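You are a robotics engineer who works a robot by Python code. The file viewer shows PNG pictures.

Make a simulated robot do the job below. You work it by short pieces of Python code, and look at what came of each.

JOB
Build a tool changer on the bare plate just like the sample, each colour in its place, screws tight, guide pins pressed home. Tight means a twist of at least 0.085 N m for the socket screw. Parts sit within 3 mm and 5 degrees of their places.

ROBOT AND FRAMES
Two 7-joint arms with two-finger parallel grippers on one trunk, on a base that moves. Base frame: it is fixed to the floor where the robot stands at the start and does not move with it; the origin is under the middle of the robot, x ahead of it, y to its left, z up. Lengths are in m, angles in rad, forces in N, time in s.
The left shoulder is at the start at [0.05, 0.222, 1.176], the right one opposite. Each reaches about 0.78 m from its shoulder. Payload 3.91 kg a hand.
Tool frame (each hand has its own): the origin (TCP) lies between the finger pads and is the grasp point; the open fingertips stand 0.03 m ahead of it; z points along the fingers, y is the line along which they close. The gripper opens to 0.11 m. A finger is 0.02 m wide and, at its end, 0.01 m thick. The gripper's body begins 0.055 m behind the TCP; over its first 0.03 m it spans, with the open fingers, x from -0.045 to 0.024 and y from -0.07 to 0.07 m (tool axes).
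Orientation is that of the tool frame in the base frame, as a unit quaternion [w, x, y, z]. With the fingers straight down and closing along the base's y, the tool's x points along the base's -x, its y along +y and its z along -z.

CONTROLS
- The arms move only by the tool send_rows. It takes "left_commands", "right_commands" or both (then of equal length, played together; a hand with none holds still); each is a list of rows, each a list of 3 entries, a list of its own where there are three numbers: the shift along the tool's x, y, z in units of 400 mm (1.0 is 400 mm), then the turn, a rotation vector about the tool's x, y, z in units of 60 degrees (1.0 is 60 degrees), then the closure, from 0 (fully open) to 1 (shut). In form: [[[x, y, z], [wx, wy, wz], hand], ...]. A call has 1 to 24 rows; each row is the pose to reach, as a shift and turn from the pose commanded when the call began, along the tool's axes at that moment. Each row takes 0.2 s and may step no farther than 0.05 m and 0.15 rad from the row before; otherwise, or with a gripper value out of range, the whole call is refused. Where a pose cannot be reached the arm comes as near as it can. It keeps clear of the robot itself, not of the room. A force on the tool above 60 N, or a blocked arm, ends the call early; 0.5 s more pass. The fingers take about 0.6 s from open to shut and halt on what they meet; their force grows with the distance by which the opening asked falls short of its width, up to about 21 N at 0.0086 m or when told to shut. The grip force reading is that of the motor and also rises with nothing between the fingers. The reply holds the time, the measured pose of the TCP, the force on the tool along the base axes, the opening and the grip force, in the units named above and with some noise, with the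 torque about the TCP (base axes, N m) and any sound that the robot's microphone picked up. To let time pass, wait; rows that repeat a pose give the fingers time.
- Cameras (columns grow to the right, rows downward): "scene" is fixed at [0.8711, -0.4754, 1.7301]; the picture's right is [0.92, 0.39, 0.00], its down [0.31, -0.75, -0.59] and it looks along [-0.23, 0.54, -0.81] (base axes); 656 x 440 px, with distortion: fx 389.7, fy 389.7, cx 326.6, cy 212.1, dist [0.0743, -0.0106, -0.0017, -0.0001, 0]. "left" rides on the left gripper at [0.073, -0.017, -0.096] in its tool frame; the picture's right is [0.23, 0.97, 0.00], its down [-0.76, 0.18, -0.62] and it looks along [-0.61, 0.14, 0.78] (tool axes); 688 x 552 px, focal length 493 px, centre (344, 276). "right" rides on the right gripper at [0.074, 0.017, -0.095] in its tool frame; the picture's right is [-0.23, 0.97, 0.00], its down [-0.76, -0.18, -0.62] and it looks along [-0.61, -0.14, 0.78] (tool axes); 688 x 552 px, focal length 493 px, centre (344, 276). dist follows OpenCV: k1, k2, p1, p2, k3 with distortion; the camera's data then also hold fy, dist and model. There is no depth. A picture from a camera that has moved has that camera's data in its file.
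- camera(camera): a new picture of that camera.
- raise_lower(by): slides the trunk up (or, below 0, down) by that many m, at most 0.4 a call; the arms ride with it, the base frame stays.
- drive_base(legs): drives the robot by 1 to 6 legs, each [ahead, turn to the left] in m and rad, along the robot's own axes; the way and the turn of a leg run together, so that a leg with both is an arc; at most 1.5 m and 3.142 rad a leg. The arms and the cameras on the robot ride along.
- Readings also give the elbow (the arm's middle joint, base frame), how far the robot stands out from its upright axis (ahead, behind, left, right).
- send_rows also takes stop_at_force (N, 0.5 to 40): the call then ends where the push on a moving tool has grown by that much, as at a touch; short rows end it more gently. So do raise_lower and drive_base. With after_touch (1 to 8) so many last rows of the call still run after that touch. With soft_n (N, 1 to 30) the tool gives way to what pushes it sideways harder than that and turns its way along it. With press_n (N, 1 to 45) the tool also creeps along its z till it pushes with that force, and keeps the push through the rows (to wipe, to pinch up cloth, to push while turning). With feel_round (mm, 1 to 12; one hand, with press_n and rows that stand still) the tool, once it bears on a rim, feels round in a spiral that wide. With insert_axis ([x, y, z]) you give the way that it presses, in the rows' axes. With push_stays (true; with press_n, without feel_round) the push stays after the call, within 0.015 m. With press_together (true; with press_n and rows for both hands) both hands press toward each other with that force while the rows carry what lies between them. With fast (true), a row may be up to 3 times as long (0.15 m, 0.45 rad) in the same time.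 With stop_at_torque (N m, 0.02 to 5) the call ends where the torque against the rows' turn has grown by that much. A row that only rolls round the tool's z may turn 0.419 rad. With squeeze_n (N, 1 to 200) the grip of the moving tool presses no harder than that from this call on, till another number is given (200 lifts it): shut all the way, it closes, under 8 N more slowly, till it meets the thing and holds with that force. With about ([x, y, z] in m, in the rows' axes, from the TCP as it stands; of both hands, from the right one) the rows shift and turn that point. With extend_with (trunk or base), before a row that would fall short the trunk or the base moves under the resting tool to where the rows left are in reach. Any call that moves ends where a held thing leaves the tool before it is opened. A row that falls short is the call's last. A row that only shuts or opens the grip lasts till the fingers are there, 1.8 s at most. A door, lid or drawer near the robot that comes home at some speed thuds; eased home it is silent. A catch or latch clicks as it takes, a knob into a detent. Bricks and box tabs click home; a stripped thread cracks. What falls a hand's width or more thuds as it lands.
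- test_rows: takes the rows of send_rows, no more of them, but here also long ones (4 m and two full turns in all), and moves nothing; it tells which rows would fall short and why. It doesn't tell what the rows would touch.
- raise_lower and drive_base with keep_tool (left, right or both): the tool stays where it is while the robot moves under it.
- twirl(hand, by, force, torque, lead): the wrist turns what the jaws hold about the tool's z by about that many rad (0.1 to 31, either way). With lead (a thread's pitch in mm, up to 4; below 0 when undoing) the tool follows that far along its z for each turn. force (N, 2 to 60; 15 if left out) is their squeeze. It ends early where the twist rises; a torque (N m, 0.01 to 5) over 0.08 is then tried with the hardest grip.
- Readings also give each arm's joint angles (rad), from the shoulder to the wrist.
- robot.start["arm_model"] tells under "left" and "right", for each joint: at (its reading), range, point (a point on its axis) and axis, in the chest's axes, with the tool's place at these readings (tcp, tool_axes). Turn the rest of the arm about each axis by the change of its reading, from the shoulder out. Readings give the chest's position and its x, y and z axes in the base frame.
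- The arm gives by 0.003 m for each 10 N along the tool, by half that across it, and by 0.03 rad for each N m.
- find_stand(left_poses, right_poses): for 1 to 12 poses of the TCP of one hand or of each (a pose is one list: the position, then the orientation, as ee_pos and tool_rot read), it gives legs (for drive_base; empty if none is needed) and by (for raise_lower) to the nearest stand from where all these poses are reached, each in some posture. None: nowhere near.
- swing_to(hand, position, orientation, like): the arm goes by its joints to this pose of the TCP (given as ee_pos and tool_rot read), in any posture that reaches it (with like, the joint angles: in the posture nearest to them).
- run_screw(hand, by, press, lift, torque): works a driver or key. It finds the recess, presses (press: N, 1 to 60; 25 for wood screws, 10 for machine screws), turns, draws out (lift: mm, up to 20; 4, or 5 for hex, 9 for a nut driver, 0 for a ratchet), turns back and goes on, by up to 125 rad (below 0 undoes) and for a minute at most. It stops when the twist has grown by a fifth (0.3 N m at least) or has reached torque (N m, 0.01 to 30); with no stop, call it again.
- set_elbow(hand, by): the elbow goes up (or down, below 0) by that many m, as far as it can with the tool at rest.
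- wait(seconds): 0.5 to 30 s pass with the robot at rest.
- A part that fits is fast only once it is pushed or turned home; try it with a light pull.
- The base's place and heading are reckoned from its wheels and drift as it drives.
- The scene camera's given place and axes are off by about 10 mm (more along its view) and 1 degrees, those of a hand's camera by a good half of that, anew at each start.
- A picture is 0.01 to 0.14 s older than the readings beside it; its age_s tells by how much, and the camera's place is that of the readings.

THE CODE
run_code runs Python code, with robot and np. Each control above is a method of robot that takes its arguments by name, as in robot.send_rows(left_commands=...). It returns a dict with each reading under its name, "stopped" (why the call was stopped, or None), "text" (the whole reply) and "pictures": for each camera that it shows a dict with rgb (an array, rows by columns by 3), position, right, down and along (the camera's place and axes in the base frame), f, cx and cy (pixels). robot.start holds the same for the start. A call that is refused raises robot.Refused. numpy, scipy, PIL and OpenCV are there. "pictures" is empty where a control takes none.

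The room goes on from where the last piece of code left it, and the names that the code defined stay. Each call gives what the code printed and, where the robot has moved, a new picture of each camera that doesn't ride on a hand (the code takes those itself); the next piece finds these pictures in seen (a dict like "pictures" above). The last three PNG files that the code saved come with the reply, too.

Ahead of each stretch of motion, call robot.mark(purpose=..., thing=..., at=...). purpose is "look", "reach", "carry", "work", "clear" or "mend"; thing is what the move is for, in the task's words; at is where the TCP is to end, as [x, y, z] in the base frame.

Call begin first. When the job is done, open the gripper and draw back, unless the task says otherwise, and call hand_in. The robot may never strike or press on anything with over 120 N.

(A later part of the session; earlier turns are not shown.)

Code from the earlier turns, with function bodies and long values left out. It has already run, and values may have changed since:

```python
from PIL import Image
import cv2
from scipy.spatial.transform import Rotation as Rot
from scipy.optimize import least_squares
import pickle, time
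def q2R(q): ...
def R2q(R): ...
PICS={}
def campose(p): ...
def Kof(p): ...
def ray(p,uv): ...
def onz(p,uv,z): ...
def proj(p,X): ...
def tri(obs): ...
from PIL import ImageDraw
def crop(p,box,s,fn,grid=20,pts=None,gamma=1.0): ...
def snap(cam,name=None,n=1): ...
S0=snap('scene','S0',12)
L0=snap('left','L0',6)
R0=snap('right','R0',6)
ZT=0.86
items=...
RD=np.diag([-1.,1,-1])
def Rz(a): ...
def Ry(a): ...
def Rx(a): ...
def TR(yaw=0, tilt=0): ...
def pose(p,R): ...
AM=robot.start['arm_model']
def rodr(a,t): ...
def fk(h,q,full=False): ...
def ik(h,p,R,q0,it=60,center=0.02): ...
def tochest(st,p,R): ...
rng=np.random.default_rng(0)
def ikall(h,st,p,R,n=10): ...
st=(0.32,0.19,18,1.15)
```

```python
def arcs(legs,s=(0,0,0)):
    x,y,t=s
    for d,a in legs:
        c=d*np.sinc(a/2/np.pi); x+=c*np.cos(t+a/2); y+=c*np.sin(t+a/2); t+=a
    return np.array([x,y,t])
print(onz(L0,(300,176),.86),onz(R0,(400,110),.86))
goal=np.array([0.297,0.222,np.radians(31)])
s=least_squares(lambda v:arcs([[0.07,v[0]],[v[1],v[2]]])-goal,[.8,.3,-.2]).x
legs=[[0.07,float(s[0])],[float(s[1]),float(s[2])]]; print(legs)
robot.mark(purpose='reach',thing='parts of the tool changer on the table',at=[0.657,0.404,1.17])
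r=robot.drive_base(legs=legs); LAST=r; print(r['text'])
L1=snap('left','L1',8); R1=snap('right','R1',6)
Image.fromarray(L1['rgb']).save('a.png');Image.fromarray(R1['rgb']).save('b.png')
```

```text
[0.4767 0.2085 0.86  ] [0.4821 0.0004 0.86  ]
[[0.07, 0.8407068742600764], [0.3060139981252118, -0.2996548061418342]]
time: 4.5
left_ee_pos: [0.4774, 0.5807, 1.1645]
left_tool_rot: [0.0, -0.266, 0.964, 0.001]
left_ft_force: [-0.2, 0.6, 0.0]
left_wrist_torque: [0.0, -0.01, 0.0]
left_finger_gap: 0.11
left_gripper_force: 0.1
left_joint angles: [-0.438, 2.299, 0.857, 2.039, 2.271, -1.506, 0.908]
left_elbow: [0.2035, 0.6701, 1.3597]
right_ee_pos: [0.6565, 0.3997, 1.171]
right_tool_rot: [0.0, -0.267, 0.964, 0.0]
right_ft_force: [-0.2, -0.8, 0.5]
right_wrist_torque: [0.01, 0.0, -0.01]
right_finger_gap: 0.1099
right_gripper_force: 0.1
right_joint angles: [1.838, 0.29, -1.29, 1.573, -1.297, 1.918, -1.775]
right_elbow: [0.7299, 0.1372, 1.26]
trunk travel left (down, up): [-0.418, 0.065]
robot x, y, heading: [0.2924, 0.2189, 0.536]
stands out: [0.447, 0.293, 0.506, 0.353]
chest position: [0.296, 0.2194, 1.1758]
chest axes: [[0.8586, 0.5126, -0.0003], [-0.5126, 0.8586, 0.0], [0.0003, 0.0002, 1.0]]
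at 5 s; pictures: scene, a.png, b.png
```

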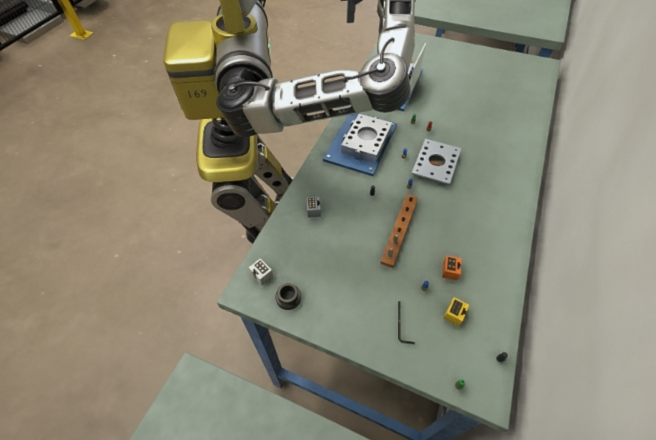

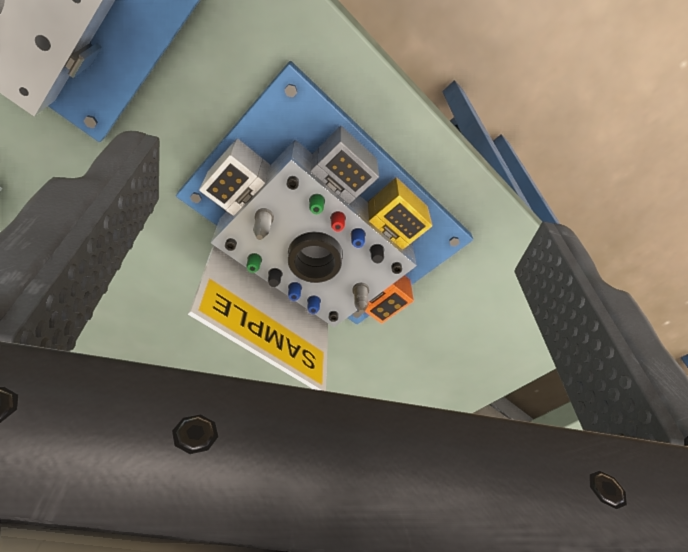

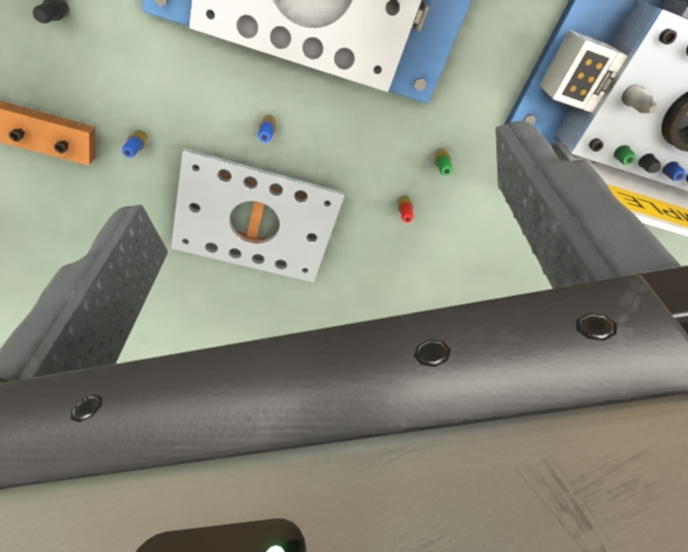

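```python
L1=snap('left','L1',20); R1=snap('right','R1',12)
crop(L1,(185,115,445,335),5.5,'a.png')
crop(R1,(0,0,360,290),4,'b.png')
crop(R1,(380,0,688,240),4.5,'c.png')
```

```text
at 5 s; pictures: a.png, b.png, c.png
```

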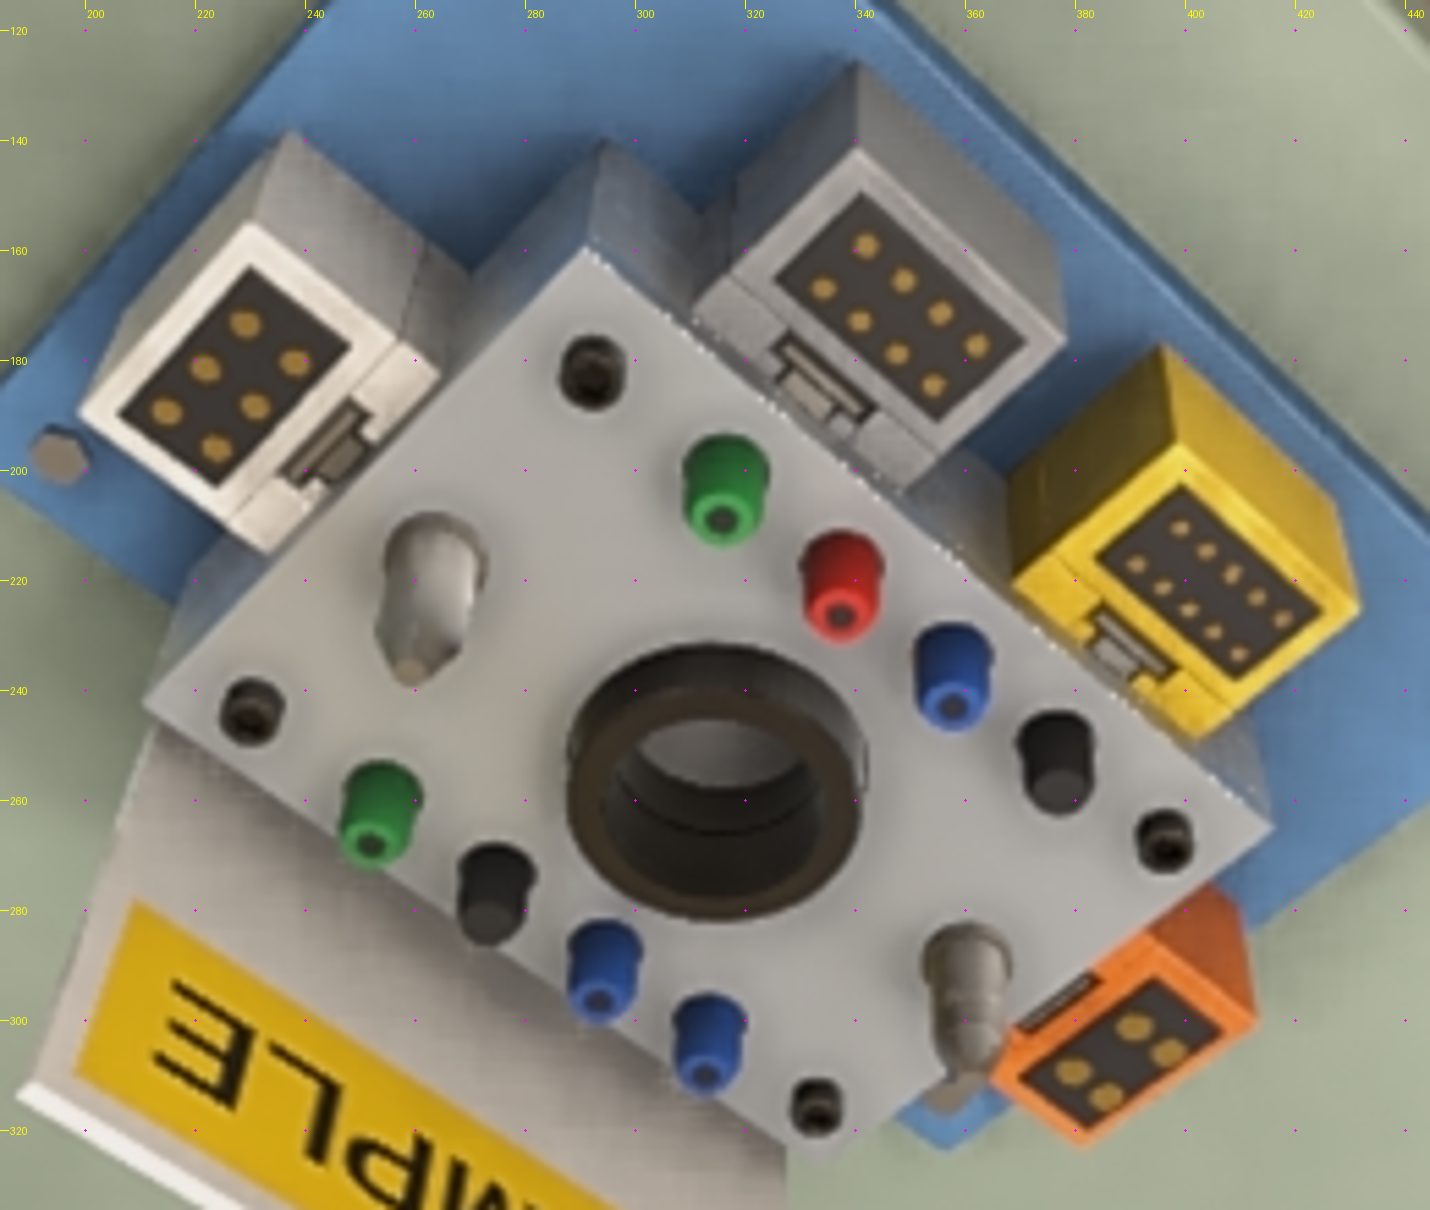

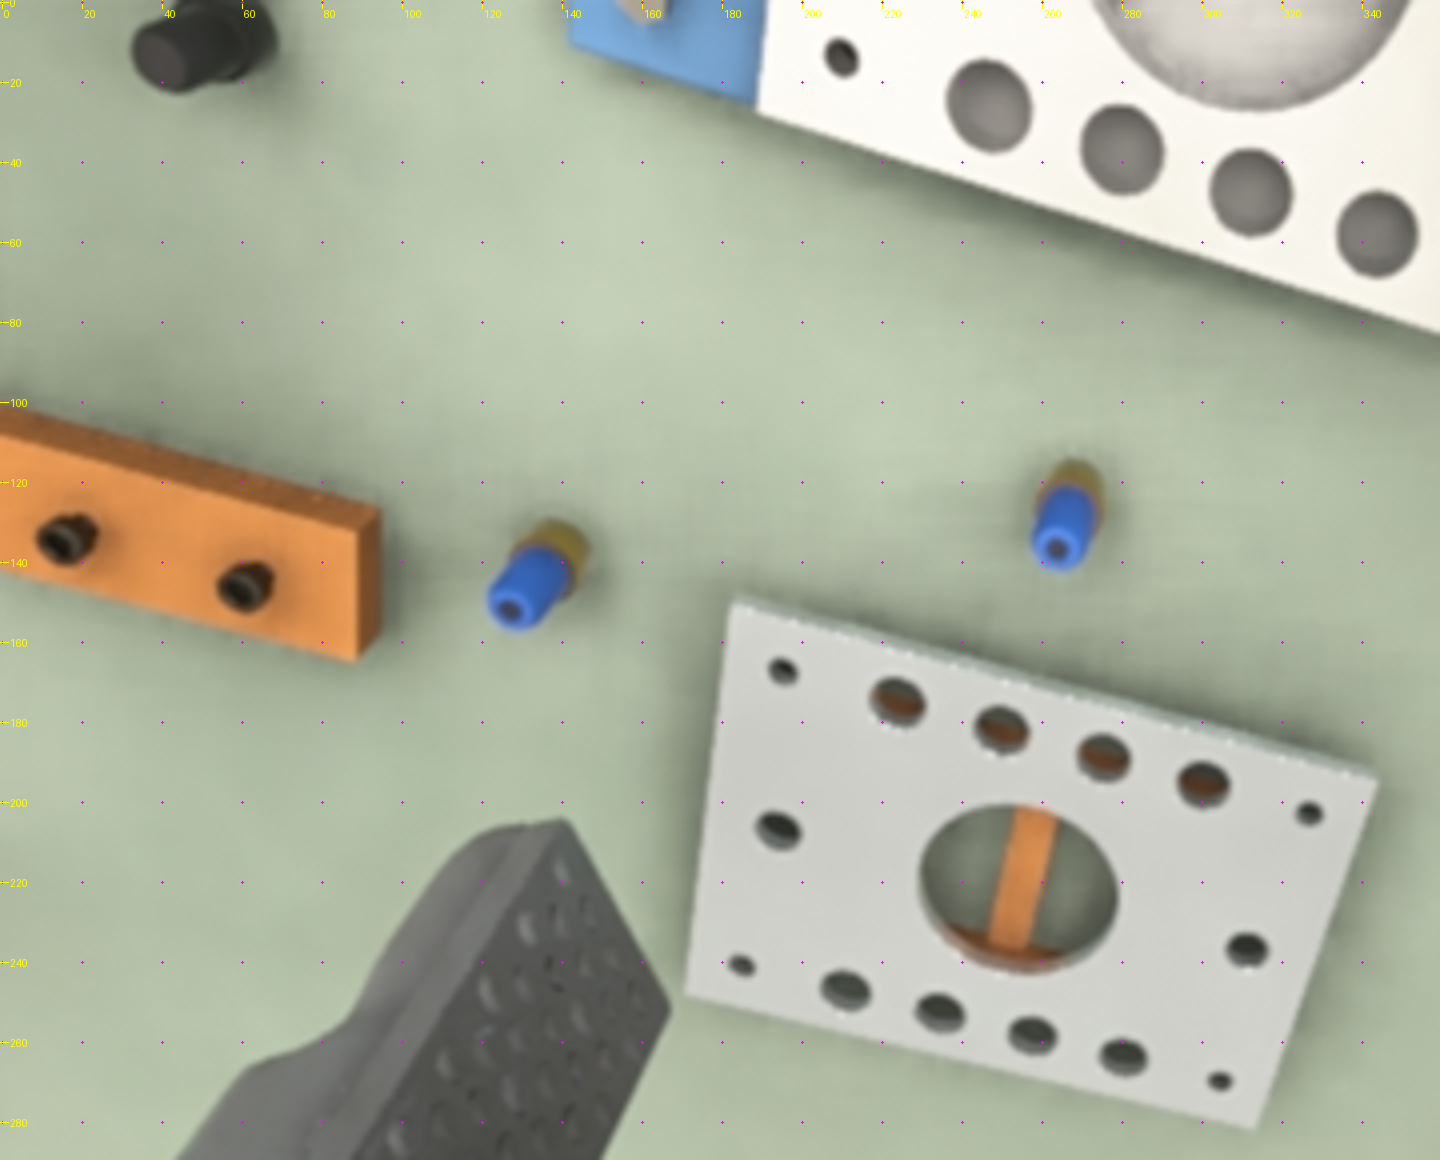

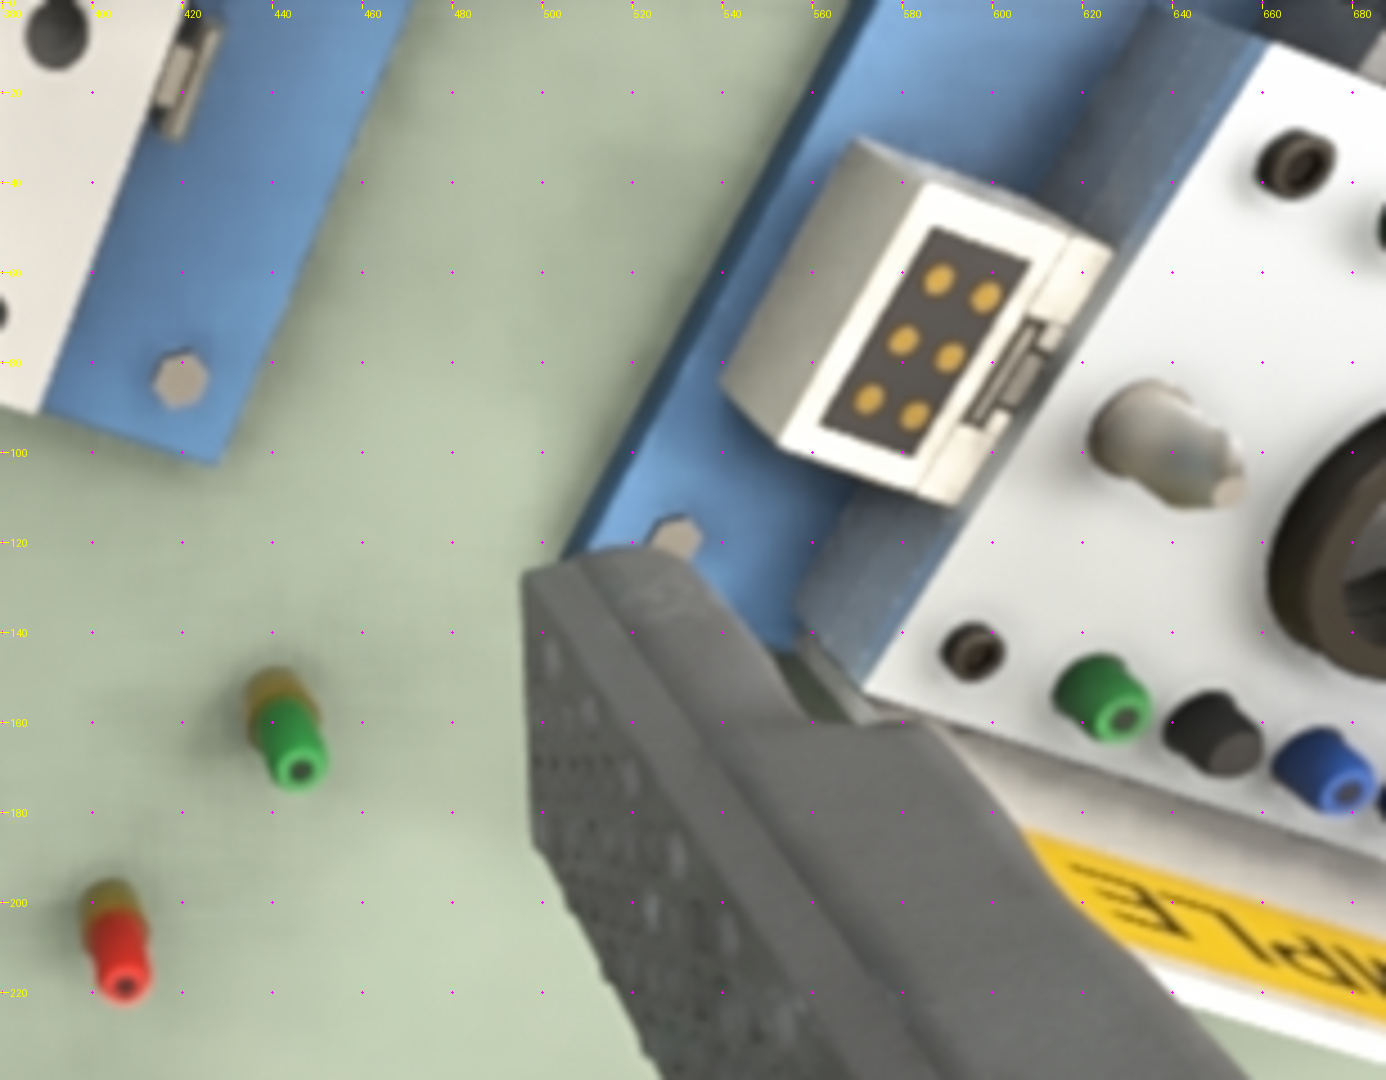

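```python
from scipy import ndimage as ndi
def gray(p):
    if 'g' not in p: p['g']=p['rgbf'].mean(2)
    return p['g']
def blob(p,uv,r,dark=True,ch=None):
    """ellipse centre of a dark hole near uv of about radius r px"""
    g=gray(p) if ch is None else ch; c=np.array(uv,float)
    for it in range(3):
        pts=[]
        for a in np.linspace(0,2*np.pi,48,endpoint=False):
            d=np.array([np.cos(a),np.sin(a)]); s=np.arange(0.35*r,1.45*r+1,0.1)
            v=ndi.map_coordinates(g,[c[1]+s*d[1],c[0]+s*d[0]],order=1,mode='nearest')
            dv=ndi.gaussian_filter1d(v,6,order=1,mode='nearest')*(1 if dark else -1)
            pts.append(c+s[np.argmax(dv)]*d)
        pts=np.array(pts,np.float32)
        e=cv2.fitEllipse(pts); c=np.array(e[0])
    return c,pts,e
# hole names: S screw (sx,sy), P pin, F fitting (row,idx), C centre
def layout(v):
    sx,sy,py,fx,fp=v; d={'C':(0,0),'P-':(0,-py),'P+':(0,py)}
    for a,na in((-1,'n'),(1,'f')):
        d['S'+na+'-']=(a*sx,-sy); d['S'+na+'+']=(a*sx,sy)
        for i in range(4): d['F'+na+str(i)]=(a*fx,(i-1.5)*fp)
    return d
init={('L0','blk'):{'Sn-':(386.3,313.5,2.6),'Sn+':(500.5,333.3,2.6),'Sf-':(365,367.3,2.3),'Sf+':(469.7,383.7,2.3),'P-':(379,342.3,4),'P+':(481,359,4),'Fn0':(411,317.6,6.3),'Fn1':(433.3,321.6,6.3),'Fn2':(455.4,325.5,6.3),'Fn3':(477.3,329.2,6.3),'Ff0':(387.7,370.7,5.5),'Ff1':(408,374,5.5),'Ff2':(428.4,377.3,5.5),'Ff3':(448.3,380.4,5.5)},
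('R1','blk'):{'Sf-':(209.8,13.8,4.5),'Ff0':(246.7,26,11),'Ff1':(280,37,11),'Ff2':(312.3,47.6,11),'Ff3':(343.7,58,10.5),'Sf+':(377.5,69.3,4)},
('R1','cov'):{'Sn-':(195.2,167.3,3.5),'Sn+':(326.8,202.7,3.2),'Sf-':(184.8,240.7,3),'Sf+':(304.5,269.7,3),'P-':(194,207,5),'P+':(311.2,236.8,5),'Fn0':(224,175,6.5),'Fn1':(250,182,6.5),'Fn2':(275.5,189,6.3),'Fn3':(300.3,195.7,6.3),'Ff0':(211,247,5.5),'Ff1':(234.5,252.7,5.5),'Ff2':(257.5,258.3,5.5),'Ff3':(280.3,263.8,5.5)},
('L1','blk'):{'P+':(42.5,43,7.5),'Sf+':(23.5,91.5,4)},
('S0','blk'):{'Sn-':(346.4,142.7,1.2),'Sn+':(360.8,116.5,1.2),'Sf-':(373.1,150.2,1.2),'Sf+':(386.3,123.5,1.2),'P-':(360.1,145.5,1.6),'P+':(373,120.8,1.6),'Fn0':(349.6,136.9,2.2),'Fn1':(352.3,131.8,2.2),'Fn2':(355.2,126.8,2.2),'Fn3':(357.9,121.9,2.2),'Ff0':(376,144.4,2.2),'Ff1':(378.6,139.1,2.2),'Ff2':(381.2,133.9,2.2),'Ff3':(383.7,128.9,2.2)},
('S0','cov'):{'Sn-':(416.8,169.9,1.2),'Sn+':(427.6,141.8,1.2),'Sf-':(445.7,178.2,1.2),'Sf+':(455.4,149.2,1.2),'P-':(431.5,173,1.6),'P+':(441.2,146.3,1.6),'Fn0':(419.2,163.8,2),'Fn1':(421.3,158.2,2),'Fn2':(423.5,152.8,2),'Fn3':(425.6,147.5,2),'Ff0':(447.8,172,2),'Ff1':(449.8,166.1,2),'Ff2':(451.8,160.6,2),'Ff3':(453.5,155,2)}}
OBS=[]
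for (pn,ob),d in init.items():
    p=PICS[pn]; z=0.90 if ob=='blk' else 0.885
    print(pn,ob)
    for k,(u,v,r) in d.items():
        c,pts,e=blob(p,(u,v),r)
        W=np.array([onz(p,x,z) for x in pts]); C=onz(p,c,z)
        OBS.append((pn,ob,k,c))
        if pn!='S0': print('  ',k,c.round(2),(C*1000).round(1),'d',round(2000*np.linalg.norm(W-C,axis=1).mean(),2))
```

```text
L0 blk
   Sn- [386.44 313.62] [584.9 317.7 900. ] d 5.74
   Sn+ [500.72 333.54] [584.8 440.1 900. ] d 5.67
   Sf- [365.23 367.46] [667.5 317.7 900. ] d 5.72
   Sf+ [469.78 383.9 ] [667.4 439.9 900. ] d 5.63
   P- [378.98 342.48] [626.2 321.6 900. ] d 9.4
   P+ [481.06 359.32] [626.1 436.  900. ] d 9.36
   Fn0 [411.03 317.91] [584.9 343.3 900. ] d 14.81
   Fn1 [433.46 321.84] [584.9 367.  900. ] d 14.68
   Fn2 [455.58 325.62] [584.7 390.7 900. ] d 14.55
   Fn3 [477.33 329.44] [584.8 414.4 900. ] d 14.66
   Ff0 [387.7 371. ] [667.4 343.3 900. ] d 14.75
   Ff1 [408.16 374.17] [667.4 366.9 900. ] d 14.66
   Ff2 [428.42 377.39] [667.4 390.6 900. ] d 14.59
   Ff3 [448.44 380.5 ] [667.3 414.3 900. ] d 14.55
R1 blk
   Sf- [209.95  14.05] [676.9 313.9 900. ] d 5.58
   Ff0 [246.89  26.07] [676.6 338.8 900. ] d 14.42
   Ff1 [280.07  37.08] [676.5 361.7 900. ] d 14.41
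   Ff2 [312.31  47.73] [676.4 384.5 900. ] d 14.38
   Ff3 [343.86  58.13] [676.2 407.4 900. ] d 14.38
   Sf+ [377.15  69.3 ] [676.2 432.2 900. ] d 5.57
R1 cov
   Sn- [195.26 167.55] [800.8 316.2 885. ] d 5.8
   Sn+ [326.89 203.04] [799.9 431.2 885. ] d 5.57
   Sf- [185.06 240.95] [879.1 316.4 885. ] d 5.61
   Sf+ [304.59 269.92] [878.4 431.7 885. ] d 5.46
   P- [194.11 207.41] [840.1 320.  885. ] d 9.65
   P+ [311.32 237.12] [839.1 427.7 885. ] d 9.38
   Fn0 [223.99 175.1 ] [800.5 340.3 885. ] d 11.5
   Fn1 [250.04 182.1 ] [800.3 362.6 885. ] d 11.47
   Fn2 [275.5  189.13] [800.2 384.9 885. ] d 11.63
   Fn3 [300.41 195.84] [800.  407.1 885. ] d 11.42
   Ff0 [211.02 247.29] [879.  340.6 885. ] d 11.49
   Ff1 [234.63 252.95] [878.8 363.  885. ] d 11.45
   Ff2 [257.68 258.59] [878.7 385.2 885. ] d 11.52
   Ff3 [280.43 264.02] [878.5 407.5 885. ] d 11.27
L1 blk
   P+ [42.24 42.47] [627.5 439.8 900. ] d 10.0
   Sf+ [23.39 91.15] [668.9 443.8 900. ] d 6.16
S0 blk
S0 cov
at 5 s; pictures: none, as the robot has not moved
```

```python
def tile(ims,fn,cols=2):
    w=max(i.width for i in ims);h=max(i.height for i in ims); rows=-(-len(ims)//cols)
    T=Image.new('RGB',(w*cols,h*rows))
    for k,i in enumerate(ims): T.paste(i,((k%cols)*w,(k//cols)*h))
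    T.save(fn)
tile([crop(L0,(40,115,180,255),5,None,gamma=.6),crop(L1,(495,205,635,345),5,None,gamma=.6),crop(R1,(50,190,190,330),5,None,gamma=.7),crop(R0,(480,105,620,245),5,None,gamma=.7)],'a.png')
```

```text
at 5 s; pictures: a.png
```

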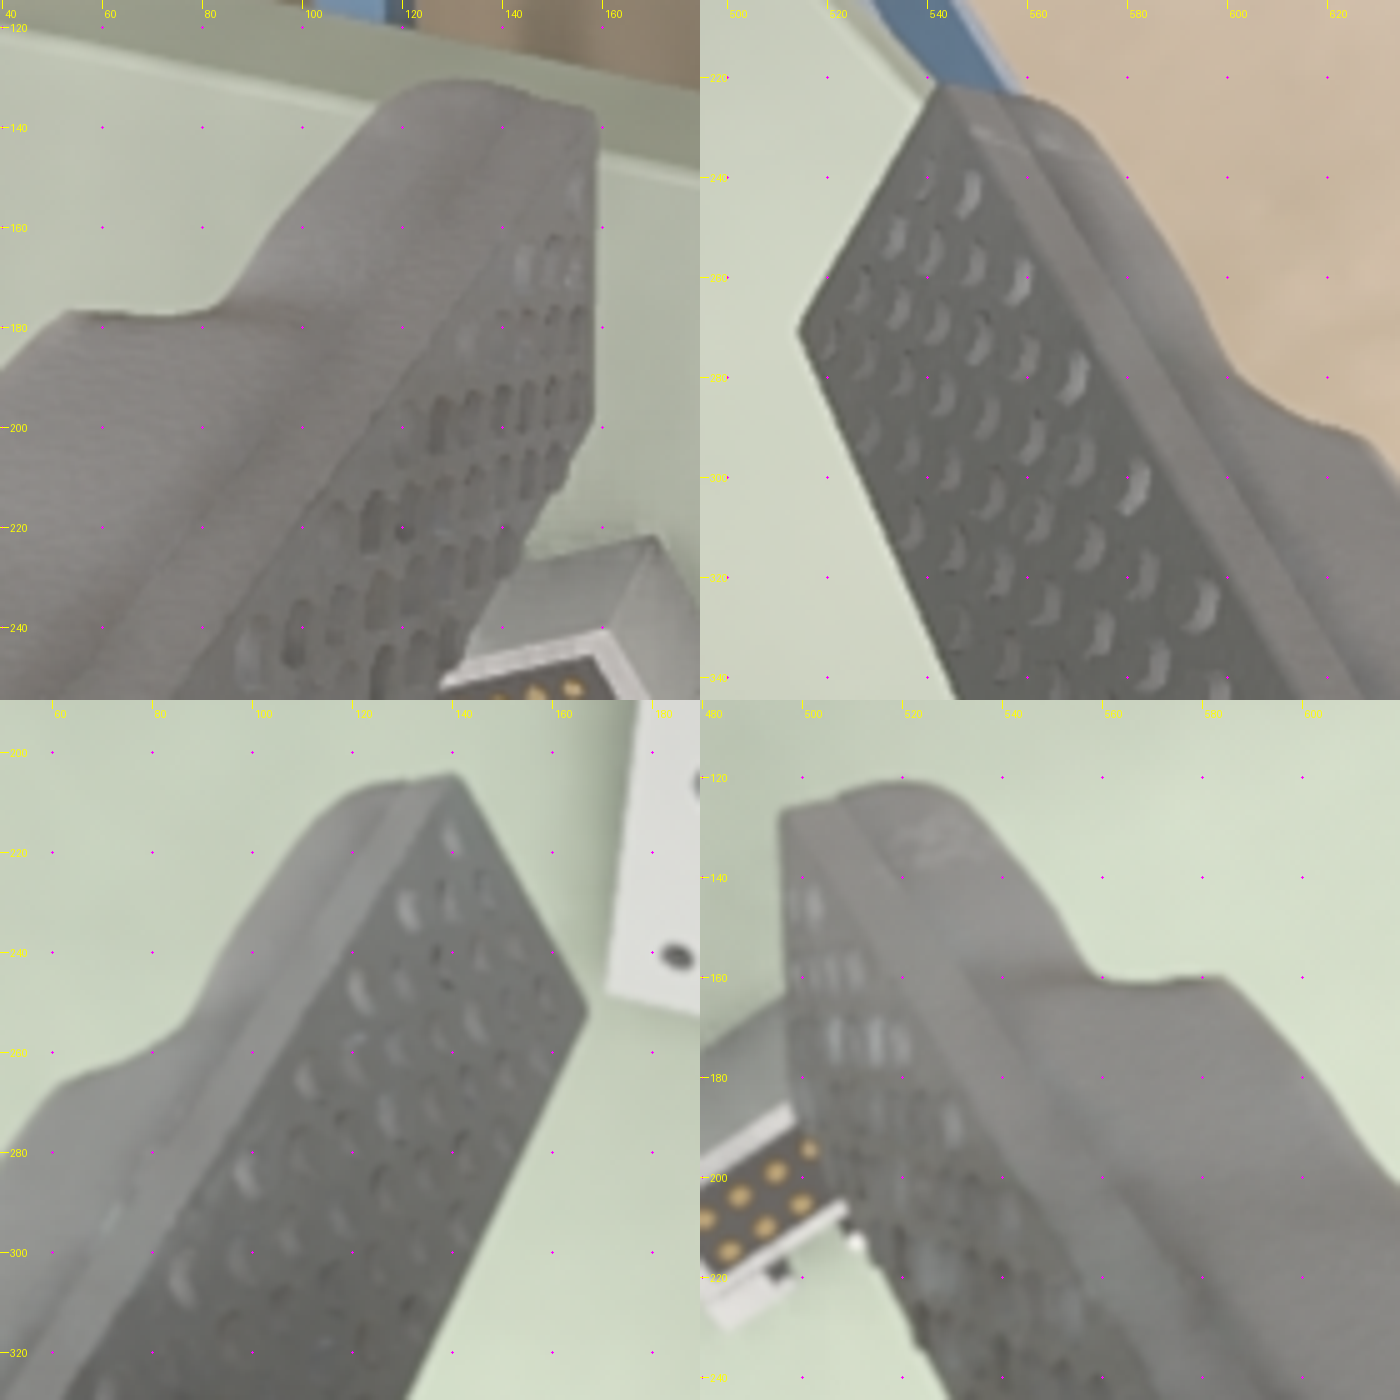

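```python
def mount(h):
    s=1 if h=='right' else -1; a=np.radians(13.14)*s; b=np.radians(38.52)
    rad=np.array([np.cos(a),np.sin(a),0]); right=np.array([-np.sin(a),np.cos(a),0]); along=-rad*np.sin(b)+np.array([0,0,np.cos(b)])
    return rad*0.075+np.array([0,0,-0.095]),np.array([right,np.cross(along,right),along]).T
MNT={h:mount(h) for h in('left','right')}
def toolpose(p):
    c,R=campose(p); R=Rot.from_matrix(R).as_matrix(); t,M=MNT[p['cam']]; Rt=R@M.T; return c-Rt@t,Rt
for pn,r in(('L0',robot.start),('R0',robot.start),('L1',LAST),('R1',LAST)):
    p=PICS[pn];h=p['cam']; t,R=toolpose(p); p['rd']={k:v for k,v in r.items() if k!='pictures'}
    pf,Rf=fk(h,r[h+'_joint angles']); Rc=np.array(r['chest axes']).T
    print(pn,(1000*(t-r[h+'_ee_pos'])).round(1),Rot.from_matrix(R@q2R(r[h+'_tool_rot']).T).as_rotvec().round(4),(1000*(Rc@pf+r['chest position']-t)).round(1), r[h+'_tool_rot'])
```

```text
L0 [ 1.8 -0.2  1.4] [-0.0018 -0.0007 -0.0024] [-0.5 -1.1 -2.3] [0.0, -0.002, 1.0, 0.001]
R0 [-0.   0.8  0.7] [-0.0006  0.0008 -0.0002] [ 0.5 -1.5 -0.2] [0.0, -0.001, 1.0, 0.0]
L1 [ 0.7 -0.8  0.8] [-0.0007 -0.0013  0.0022] [-0.9 -0.  -1.1] [0.0, -0.266, 0.964, 0.001]
R1 [-0.5  1.2 -0.2] [ 0.0011 -0.0013 -0.0014] [ 0.2 -0.7 -0.3] [0.0, -0.267, 0.964, 0.0]
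at 5 s; pictures: none, as the robot has not moved
```

```python
PAR={}; PRI={}
def par(n,v,mu=None,sd=None):
    PAR[n]=np.array(v,float)
    if sd is not None: PRI[n]=(np.array(v if mu is None else mu,float),np.array(sd,float)*np.ones(len(v)))
def rv(v): return cv2.Rodrigues(np.array(v,float))[0]
for h in('left','right'): par('he_'+h,[0]*6,sd=[.004]*3+[.008]*3)
par('scene',[0]*6,sd=[.012]*3+[.015]*3); par('ep0',[0]*3,sd=[.008,.008,.015]); par('ep1',[0]*3,sd=[1e-5]*3)
par('lay',[.0405,.06,.056,.0405,.0232],sd=[.01]*5)
par('blk',[.63,.375,.895,0],sd=[.1]*4); par('cov',[.84,.375,.875,0],sd=[.1]*4)
par('fing',[.01,0,.03],sd=[.001,.0003,.0005])
EP={'S0':0,'L0':0,'R0':0,'L1':1,'R1':1}; EPOCH=1
def addpic(pn):
    p=PICS[pn]; EP.setdefault(pn,EPOCH)
    if p['cam']!='scene':
        t,R=toolpose(p); sd=[.0006]*3+[.0015]*3
        if 'rd' in p:
            h=p['cam']; t=(t+np.array(p['rd'][h+'_ee_pos']))/2; R=Rot.from_matrix([R,q2R(p['rd'][h+'_tool_rot'])]).mean().as_matrix(); sd=[.0004]*3+[.001]*3
        p['T']=(t,R); par('n_'+pn,[0]*6,sd=sd)
for pn in list(EP): addpic(pn)
def epoch_T(e):
    v=PAR['ep%d'%e]; R=rv([0,0,v[2]]); c=np.array([.3,.22,0]); return c+np.array([v[0],v[1],0])-R@c,R
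def cam_in_tool(h):
    v=PAR['he_'+h]; t,M=MNT[h]; return t+v[:3],rv(v[3:])@M
def tool_w(pn):
    p=PICS[pn]; t,R=p['T']; n=PAR['n_'+pn]; te,Re=epoch_T(EP[pn]); return te+Re@(t+n[:3]),Re@rv(n[3:])@R
def cam_w(pn):
    p=PICS[pn]
    if p['cam']=='scene':
        c,R=campose(p); v=PAR['scene']; te,Re=epoch_T(0); return te+Re@(c+v[:3]),Re@rv(v[3:])@R
    t,R=tool_w(pn); tc,M=cam_in_tool(p['cam']); return t+R@tc,R@M
def deps_pic(pn):
    p=PICS[pn]; return ['scene','ep0'] if p['cam']=='scene' else ['he_'+p['cam'],'n_'+pn,'ep%d'%EP[pn]]
def pj(p,c,R,X):
    Y=(np.atleast_2d(X)-c)@R; x=Y[:,0]/Y[:,2]; y=Y[:,1]/Y[:,2]
    if p['cam']=='scene':
        k1,k2,p1,p2,_=p['dist']; r2=x*x+y*y; k=1+k1*r2+k2*r2*r2
        x,y=x*k+2*p1*x*y+p2*(r2+2*x*x),y*k+p1*(r2+2*y*y)+2*p2*x*y
    return np.c_[p['f']*x+p['cx'],p['f']*y+p['cy']]
def PJ(pn,X): return pj(PICS[pn],*cam_w(pn),np.array(X,float))
def PJT(h,X): return pj(PICS['L0' if h=='left' else 'R0'],*cam_in_tool(h),np.array(X,float))
def cal(pn):
    p=dict(PICS[pn]); c,R=cam_w(pn); p['position']=c; p['right'],p['down'],p['along']=R.T; return p
def obj_pts(ob,X):
    v=PAR[ob]; return np.atleast_2d(X)@rv([0,0,v[3]]).T+v[:3]
def hole(ob,k,z=0):
    return obj_pts(ob,[[*layout(PAR['lay'])[k],z]])[0]
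FAC={}
def add_holes(pn,ob,d,sd=.15):
    ks=list(d); uv=np.array([d[k] for k in ks])
    def f():
        L=layout(PAR['lay']); return ((PJ(pn,obj_pts(ob,[[*L[k],0] for k in ks]))-uv)/sd).ravel()
    FAC[(pn,ob)]=(f,deps_pic(pn)+[ob,'lay'])
def add_pt(pn,name,uv,sd=.4,fn=None,deps=None):
    if fn is None:
        if name not in PAR: par(name,onz(cal(pn),uv,.87),sd=[.2]*3)
        fn=lambda:PAR[name]; deps=[name]
    FAC[(pn,name)]=(lambda:((PJ(pn,fn())-np.array(uv))/sd).ravel(),deps_pic(pn)+deps)
def add_fing(h,gap,d,sd=.7,key=''):
    def f():
        w,o,z=PAR['fing']; return ((PJT(h,[[a*w,b*(gap/2+o),z] for (a,b) in d])-np.array(list(d.values())))/sd).ravel()
    FAC[(h,'fing'+key)]=(f,['he_'+h,'fing'])
add_fing('left',.11,{(1,-1):(159.3,136.5),(-1,-1):(158.3,200),(1,1):(542.5,221),(-1,1):(514,271)})
add_fing('right',.11,{(1,-1):(141.3,203.7),(-1,-1):(167.5,252.5),(1,1):(495.3,126.7),(-1,1):(498.3,188)})
for key in init: add_holes(key[0],key[1],{k:c for pn,ob,k,c in OBS if (pn,ob)==key})
SD={}
def solve(free=None,it=6,verbose=False):
    names=list(PAR) if free is None else list(free); off={};n=0
    for k in names: off[k]=n;n+=len(PAR[k])
    facs=[(k,f,[d for d in dict.fromkeys(ds) if d in off]) for k,(f,ds) in FAC.items() if any(d in off for d in ds)]
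    for _ in range(it):
        H=np.eye(n)*1e-6;g=np.zeros(n)
        for k in names:
            if k in PRI:
                mu,sd=PRI[k]; i=np.arange(off[k],off[k]+len(mu)); H[i,i]+=1/sd**2; g[i]+=(PAR[k]-mu)/sd**2
        for k,f,ds in facs:
            r=f(); J=[];idx=[]
            for d in ds:
                for j in range(len(PAR[d])):
                    PAR[d][j]+=1e-6; J.append((f()-r)/1e-6); PAR[d][j]-=1e-6; idx.append(off[d]+j)
            J=np.array(J).T; w=1/np.maximum(1,np.abs(r)/2.5) if _>1 else np.ones(len(r))
            H[np.ix_(idx,idx)]+=J.T@(J*w[:,None]); g[idx]+=J.T@(r*w)
        dx=-np.linalg.solve(H,g)
        for k in names: PAR[k]+=dx[off[k]:off[k]+len(PAR[k])]
    C=np.sqrt(np.diag(np.linalg.inv(H)))
    for k in names: SD[k]=C[off[k]:off[k]+len(PAR[k])]
    if verbose:
        print({k:round(float(np.sqrt(np.mean(f()**2))),1) for k,f,ds in facs if np.sqrt(np.mean(f()**2))>verbose})
def show(*ks):
    for k in ks: print(k,(PAR[k]*1000).round(2),'+-',(SD[k]*1000).round(2))
for nm,a,b in[('blue2',(127,152),(410.3,179.8)),('blue1',(263.7,136.7),(404.7,149.3)),('green1',(446.4,170.7),(413.9,115)),('red',(407.3,218.7),(429.8,121.8)),('black1',(39.5,14.5),(372.3,186.3))]:
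    add_pt('R1',nm,a); add_pt('S0',nm,b)
solve(verbose=.5); show('he_left','he_right','scene','ep0','lay','blk','cov','fing','blue2','blue1','green1','red','black1')
```

```text
{('right', 'fing'): 0.8, ('S0', 'cov'): 0.6, ('S0', 'blue2'): 0.7, ('S0', 'blue1'): 0.6, ('S0', 'green1'): 0.9, ('S0', 'red'): 1.0}
he_left [-1.07 -2.6   1.8   2.42 -4.27 -6.25] +- [0.51 0.36 0.83 1.77 2.27 1.77]
he_right [ -0.91   7.3  -10.88  -5.28   0.95  -3.25] +- [0.53 0.5  0.91 2.42 2.62 2.13]
scene [  5.16  -7.33 -11.38  -7.12   2.16  12.16] +- [4.37 3.66 4.07 2.84 2.55 2.72]
ep0 [ 3.26 -0.06 -0.12] +- [1.39 1.71 2.86]
lay [42.07 61.87 57.93 42.03 23.96] +- [0.2  0.28 0.27 0.2  0.11]
blk [634.48 380.55 893.95   9.06] +- [0.89 0.57 2.   2.19]
cov [854.35 382.41 866.44   8.69] +- [1.74 0.84 2.07 2.2 ]
fing [ 9.74 -0.07 30.12] +- [0.1  0.29 0.49]
blue2 [808.14 265.13 880.55] +- [1.67 1.15 2.28]
blue1 [759.05 373.18 880.72] +- [1.48 0.76 2.44]
green1 [741.25 532.98 878.98] +- [1.52 1.14 2.73]
red [796.23 518.24 881.53] +- [1.75 1.07 2.59]
black1 [718.21 200.49 881.1 ] +- [1.29 1.36 2.27]
at 5 s; pictures: none, as the robot has not moved
```

```python
par('lay',[.042,.062,.058,.042,.024],sd=[2e-5]*5)
par('smp',[.635,.70,.90,0],sd=[.1]*4)
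def smp_pt(pn,nm,X,uv,sd=.5): add_pt(pn,nm,uv,sd,fn=lambda:obj_pts('smp',[X]),deps=['smp'])
smp_pt('L1','c1',(-.05,-.07,0),(291,159.3)); smp_pt('L1','c2',(.05,-.07,0),(210.2,242.3)); smp_pt('L1','c3',(-.05,.07,0),(416,265))
smp_pt('R1','c1',(-.05,-.07,0),(661.8,8.8)); smp_pt('R1','c2',(.05,-.07,0),(571,153.2))
solve(verbose=.5); show('he_left','he_right','scene','ep0','blk','cov','smp','fing','blue2','blue1','green1','red','black1')
def circ(c,r,n=40):
    a=np.linspace(0,2*np.pi,n,endpoint=False); return np.array(c)+np.c_[r*np.cos(a),r*np.sin(a),0*a]
def inobj(ob,X):
    v=PAR[ob]; return (np.array(X)-v[:3])@rv([0,0,v[3]])
def rect_view(pn,ob,z,box,res=.0002,fn=None,gamma=1):
    """top view of the plane z (object frame); picture right = -y, up = +x"""
    x0,x1,y0,y1=box; xs=np.arange(x1,x0,-res); ys=np.arange(y1,y0,-res)
    X,Y=np.meshgrid(xs,ys,indexing='ij'); P=np.c_[X.ravel(),Y.ravel(),np.full(X.size,z)]
    if ob: P=obj_pts(ob,P)
    uv=PJ(pn,P).astype(np.float32)
    im=cv2.remap(PICS[pn]['rgbf'].astype(np.float32),uv[:,0].reshape(X.shape),uv[:,1].reshape(X.shape),cv2.INTER_CUBIC)
    im=Image.fromarray((255*(im.clip(0,255)/255)**gamma).astype(np.uint8)); d=ImageDraw.Draw(im)
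    st=10 if res>=.0001 else 5
    if res>=.0004: st=50
    for x in range(int(np.ceil(x0*1000/st))*st,int(x1*1000)+1,st):
        V=(x1-x/1000)/res; d.text((2,V-5),str(x),fill=(255,255,0))
        for y in range(int(np.ceil(y0*1000/st))*st,int(y1*1000)+1,st):
            U=(y1-y/1000)/res; d.point([(U,V),(U+1,V),(U-1,V),(U,V+1),(U,V-1)],fill=(255,0,255)); d.text((U-6,2),str(y),fill=(255,255,0))
    if fn: im.save(fn)
    return im
rect_view('L0','blk',0,(-.07,.06,-.09,.09),.00014,'a.png')
rect_view('L1','smp',-.007,(-.10,.06,-.115,.115),.00016,'b.png')
rect_view('R1','cov',0,(-.06,.06,-.08,.08),.00014,'c.png')
```

```text
{('left', 'fing'): 0.6, ('right', 'fing'): 0.9, ('R1', 'cov'): 0.5, ('L1', 'blk'): 1.4, ('S0', 'cov'): 0.7, ('S0', 'blue2'): 0.7, ('S0', 'blue1'): 0.7, ('S0', 'green1'): 1.0, ('S0', 'red'): 1.1, ('L1', 'c1'): 8.8, ('L1', 'c2'): 1.9, ('L1', 'c3'): 9.9, ('R1', 'c1'): 3.6, ('R1', 'c2'): 12.8}
he_left [-1.3  -3.3   1.63 -0.98 -2.06 -8.17] +- [0.44 0.31 0.81 1.35 1.54 1.63]
he_right [ -0.65   6.02 -12.36 -12.32   3.9   -7.77] +- [0.48 0.44 0.88 1.96 1.88 1.94]
scene [  5.17  -7.29 -12.42  -5.69   3.4   11.94] +- [3.52 2.29 2.84 2.6  2.48 2.61]
ep0 [ 2.64 -1.37  3.06] +- [0.85 1.01 2.43]
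blk [632.54 381.45 894.57  12.38] +- [0.58 0.51 0.96 1.99]
cov [852.36 384.45 866.3   12.05] +- [0.61 0.77 1.04 1.98]
smp [624.   681.12 912.36  19.09] +- [0.82 0.64 1.29 4.47]
fing [ 9.77  0.14 30.15] +- [0.1  0.28 0.49]
blue2 [806.53 266.79 880.56] +- [0.92 0.82 1.49]
blue1 [757.12 374.67 880.99] +- [0.87 0.7  1.68]
green1 [738.89 535.09 879.08] +- [0.98 1.07 2.1 ]
red [793.96 520.38 881.68] +- [1.08 1.01 1.92]
black1 [716.83 201.66 881.39] +- [0.83 0.84 1.46]
at 5 s; pictures: a.png, b.png, c.png
```

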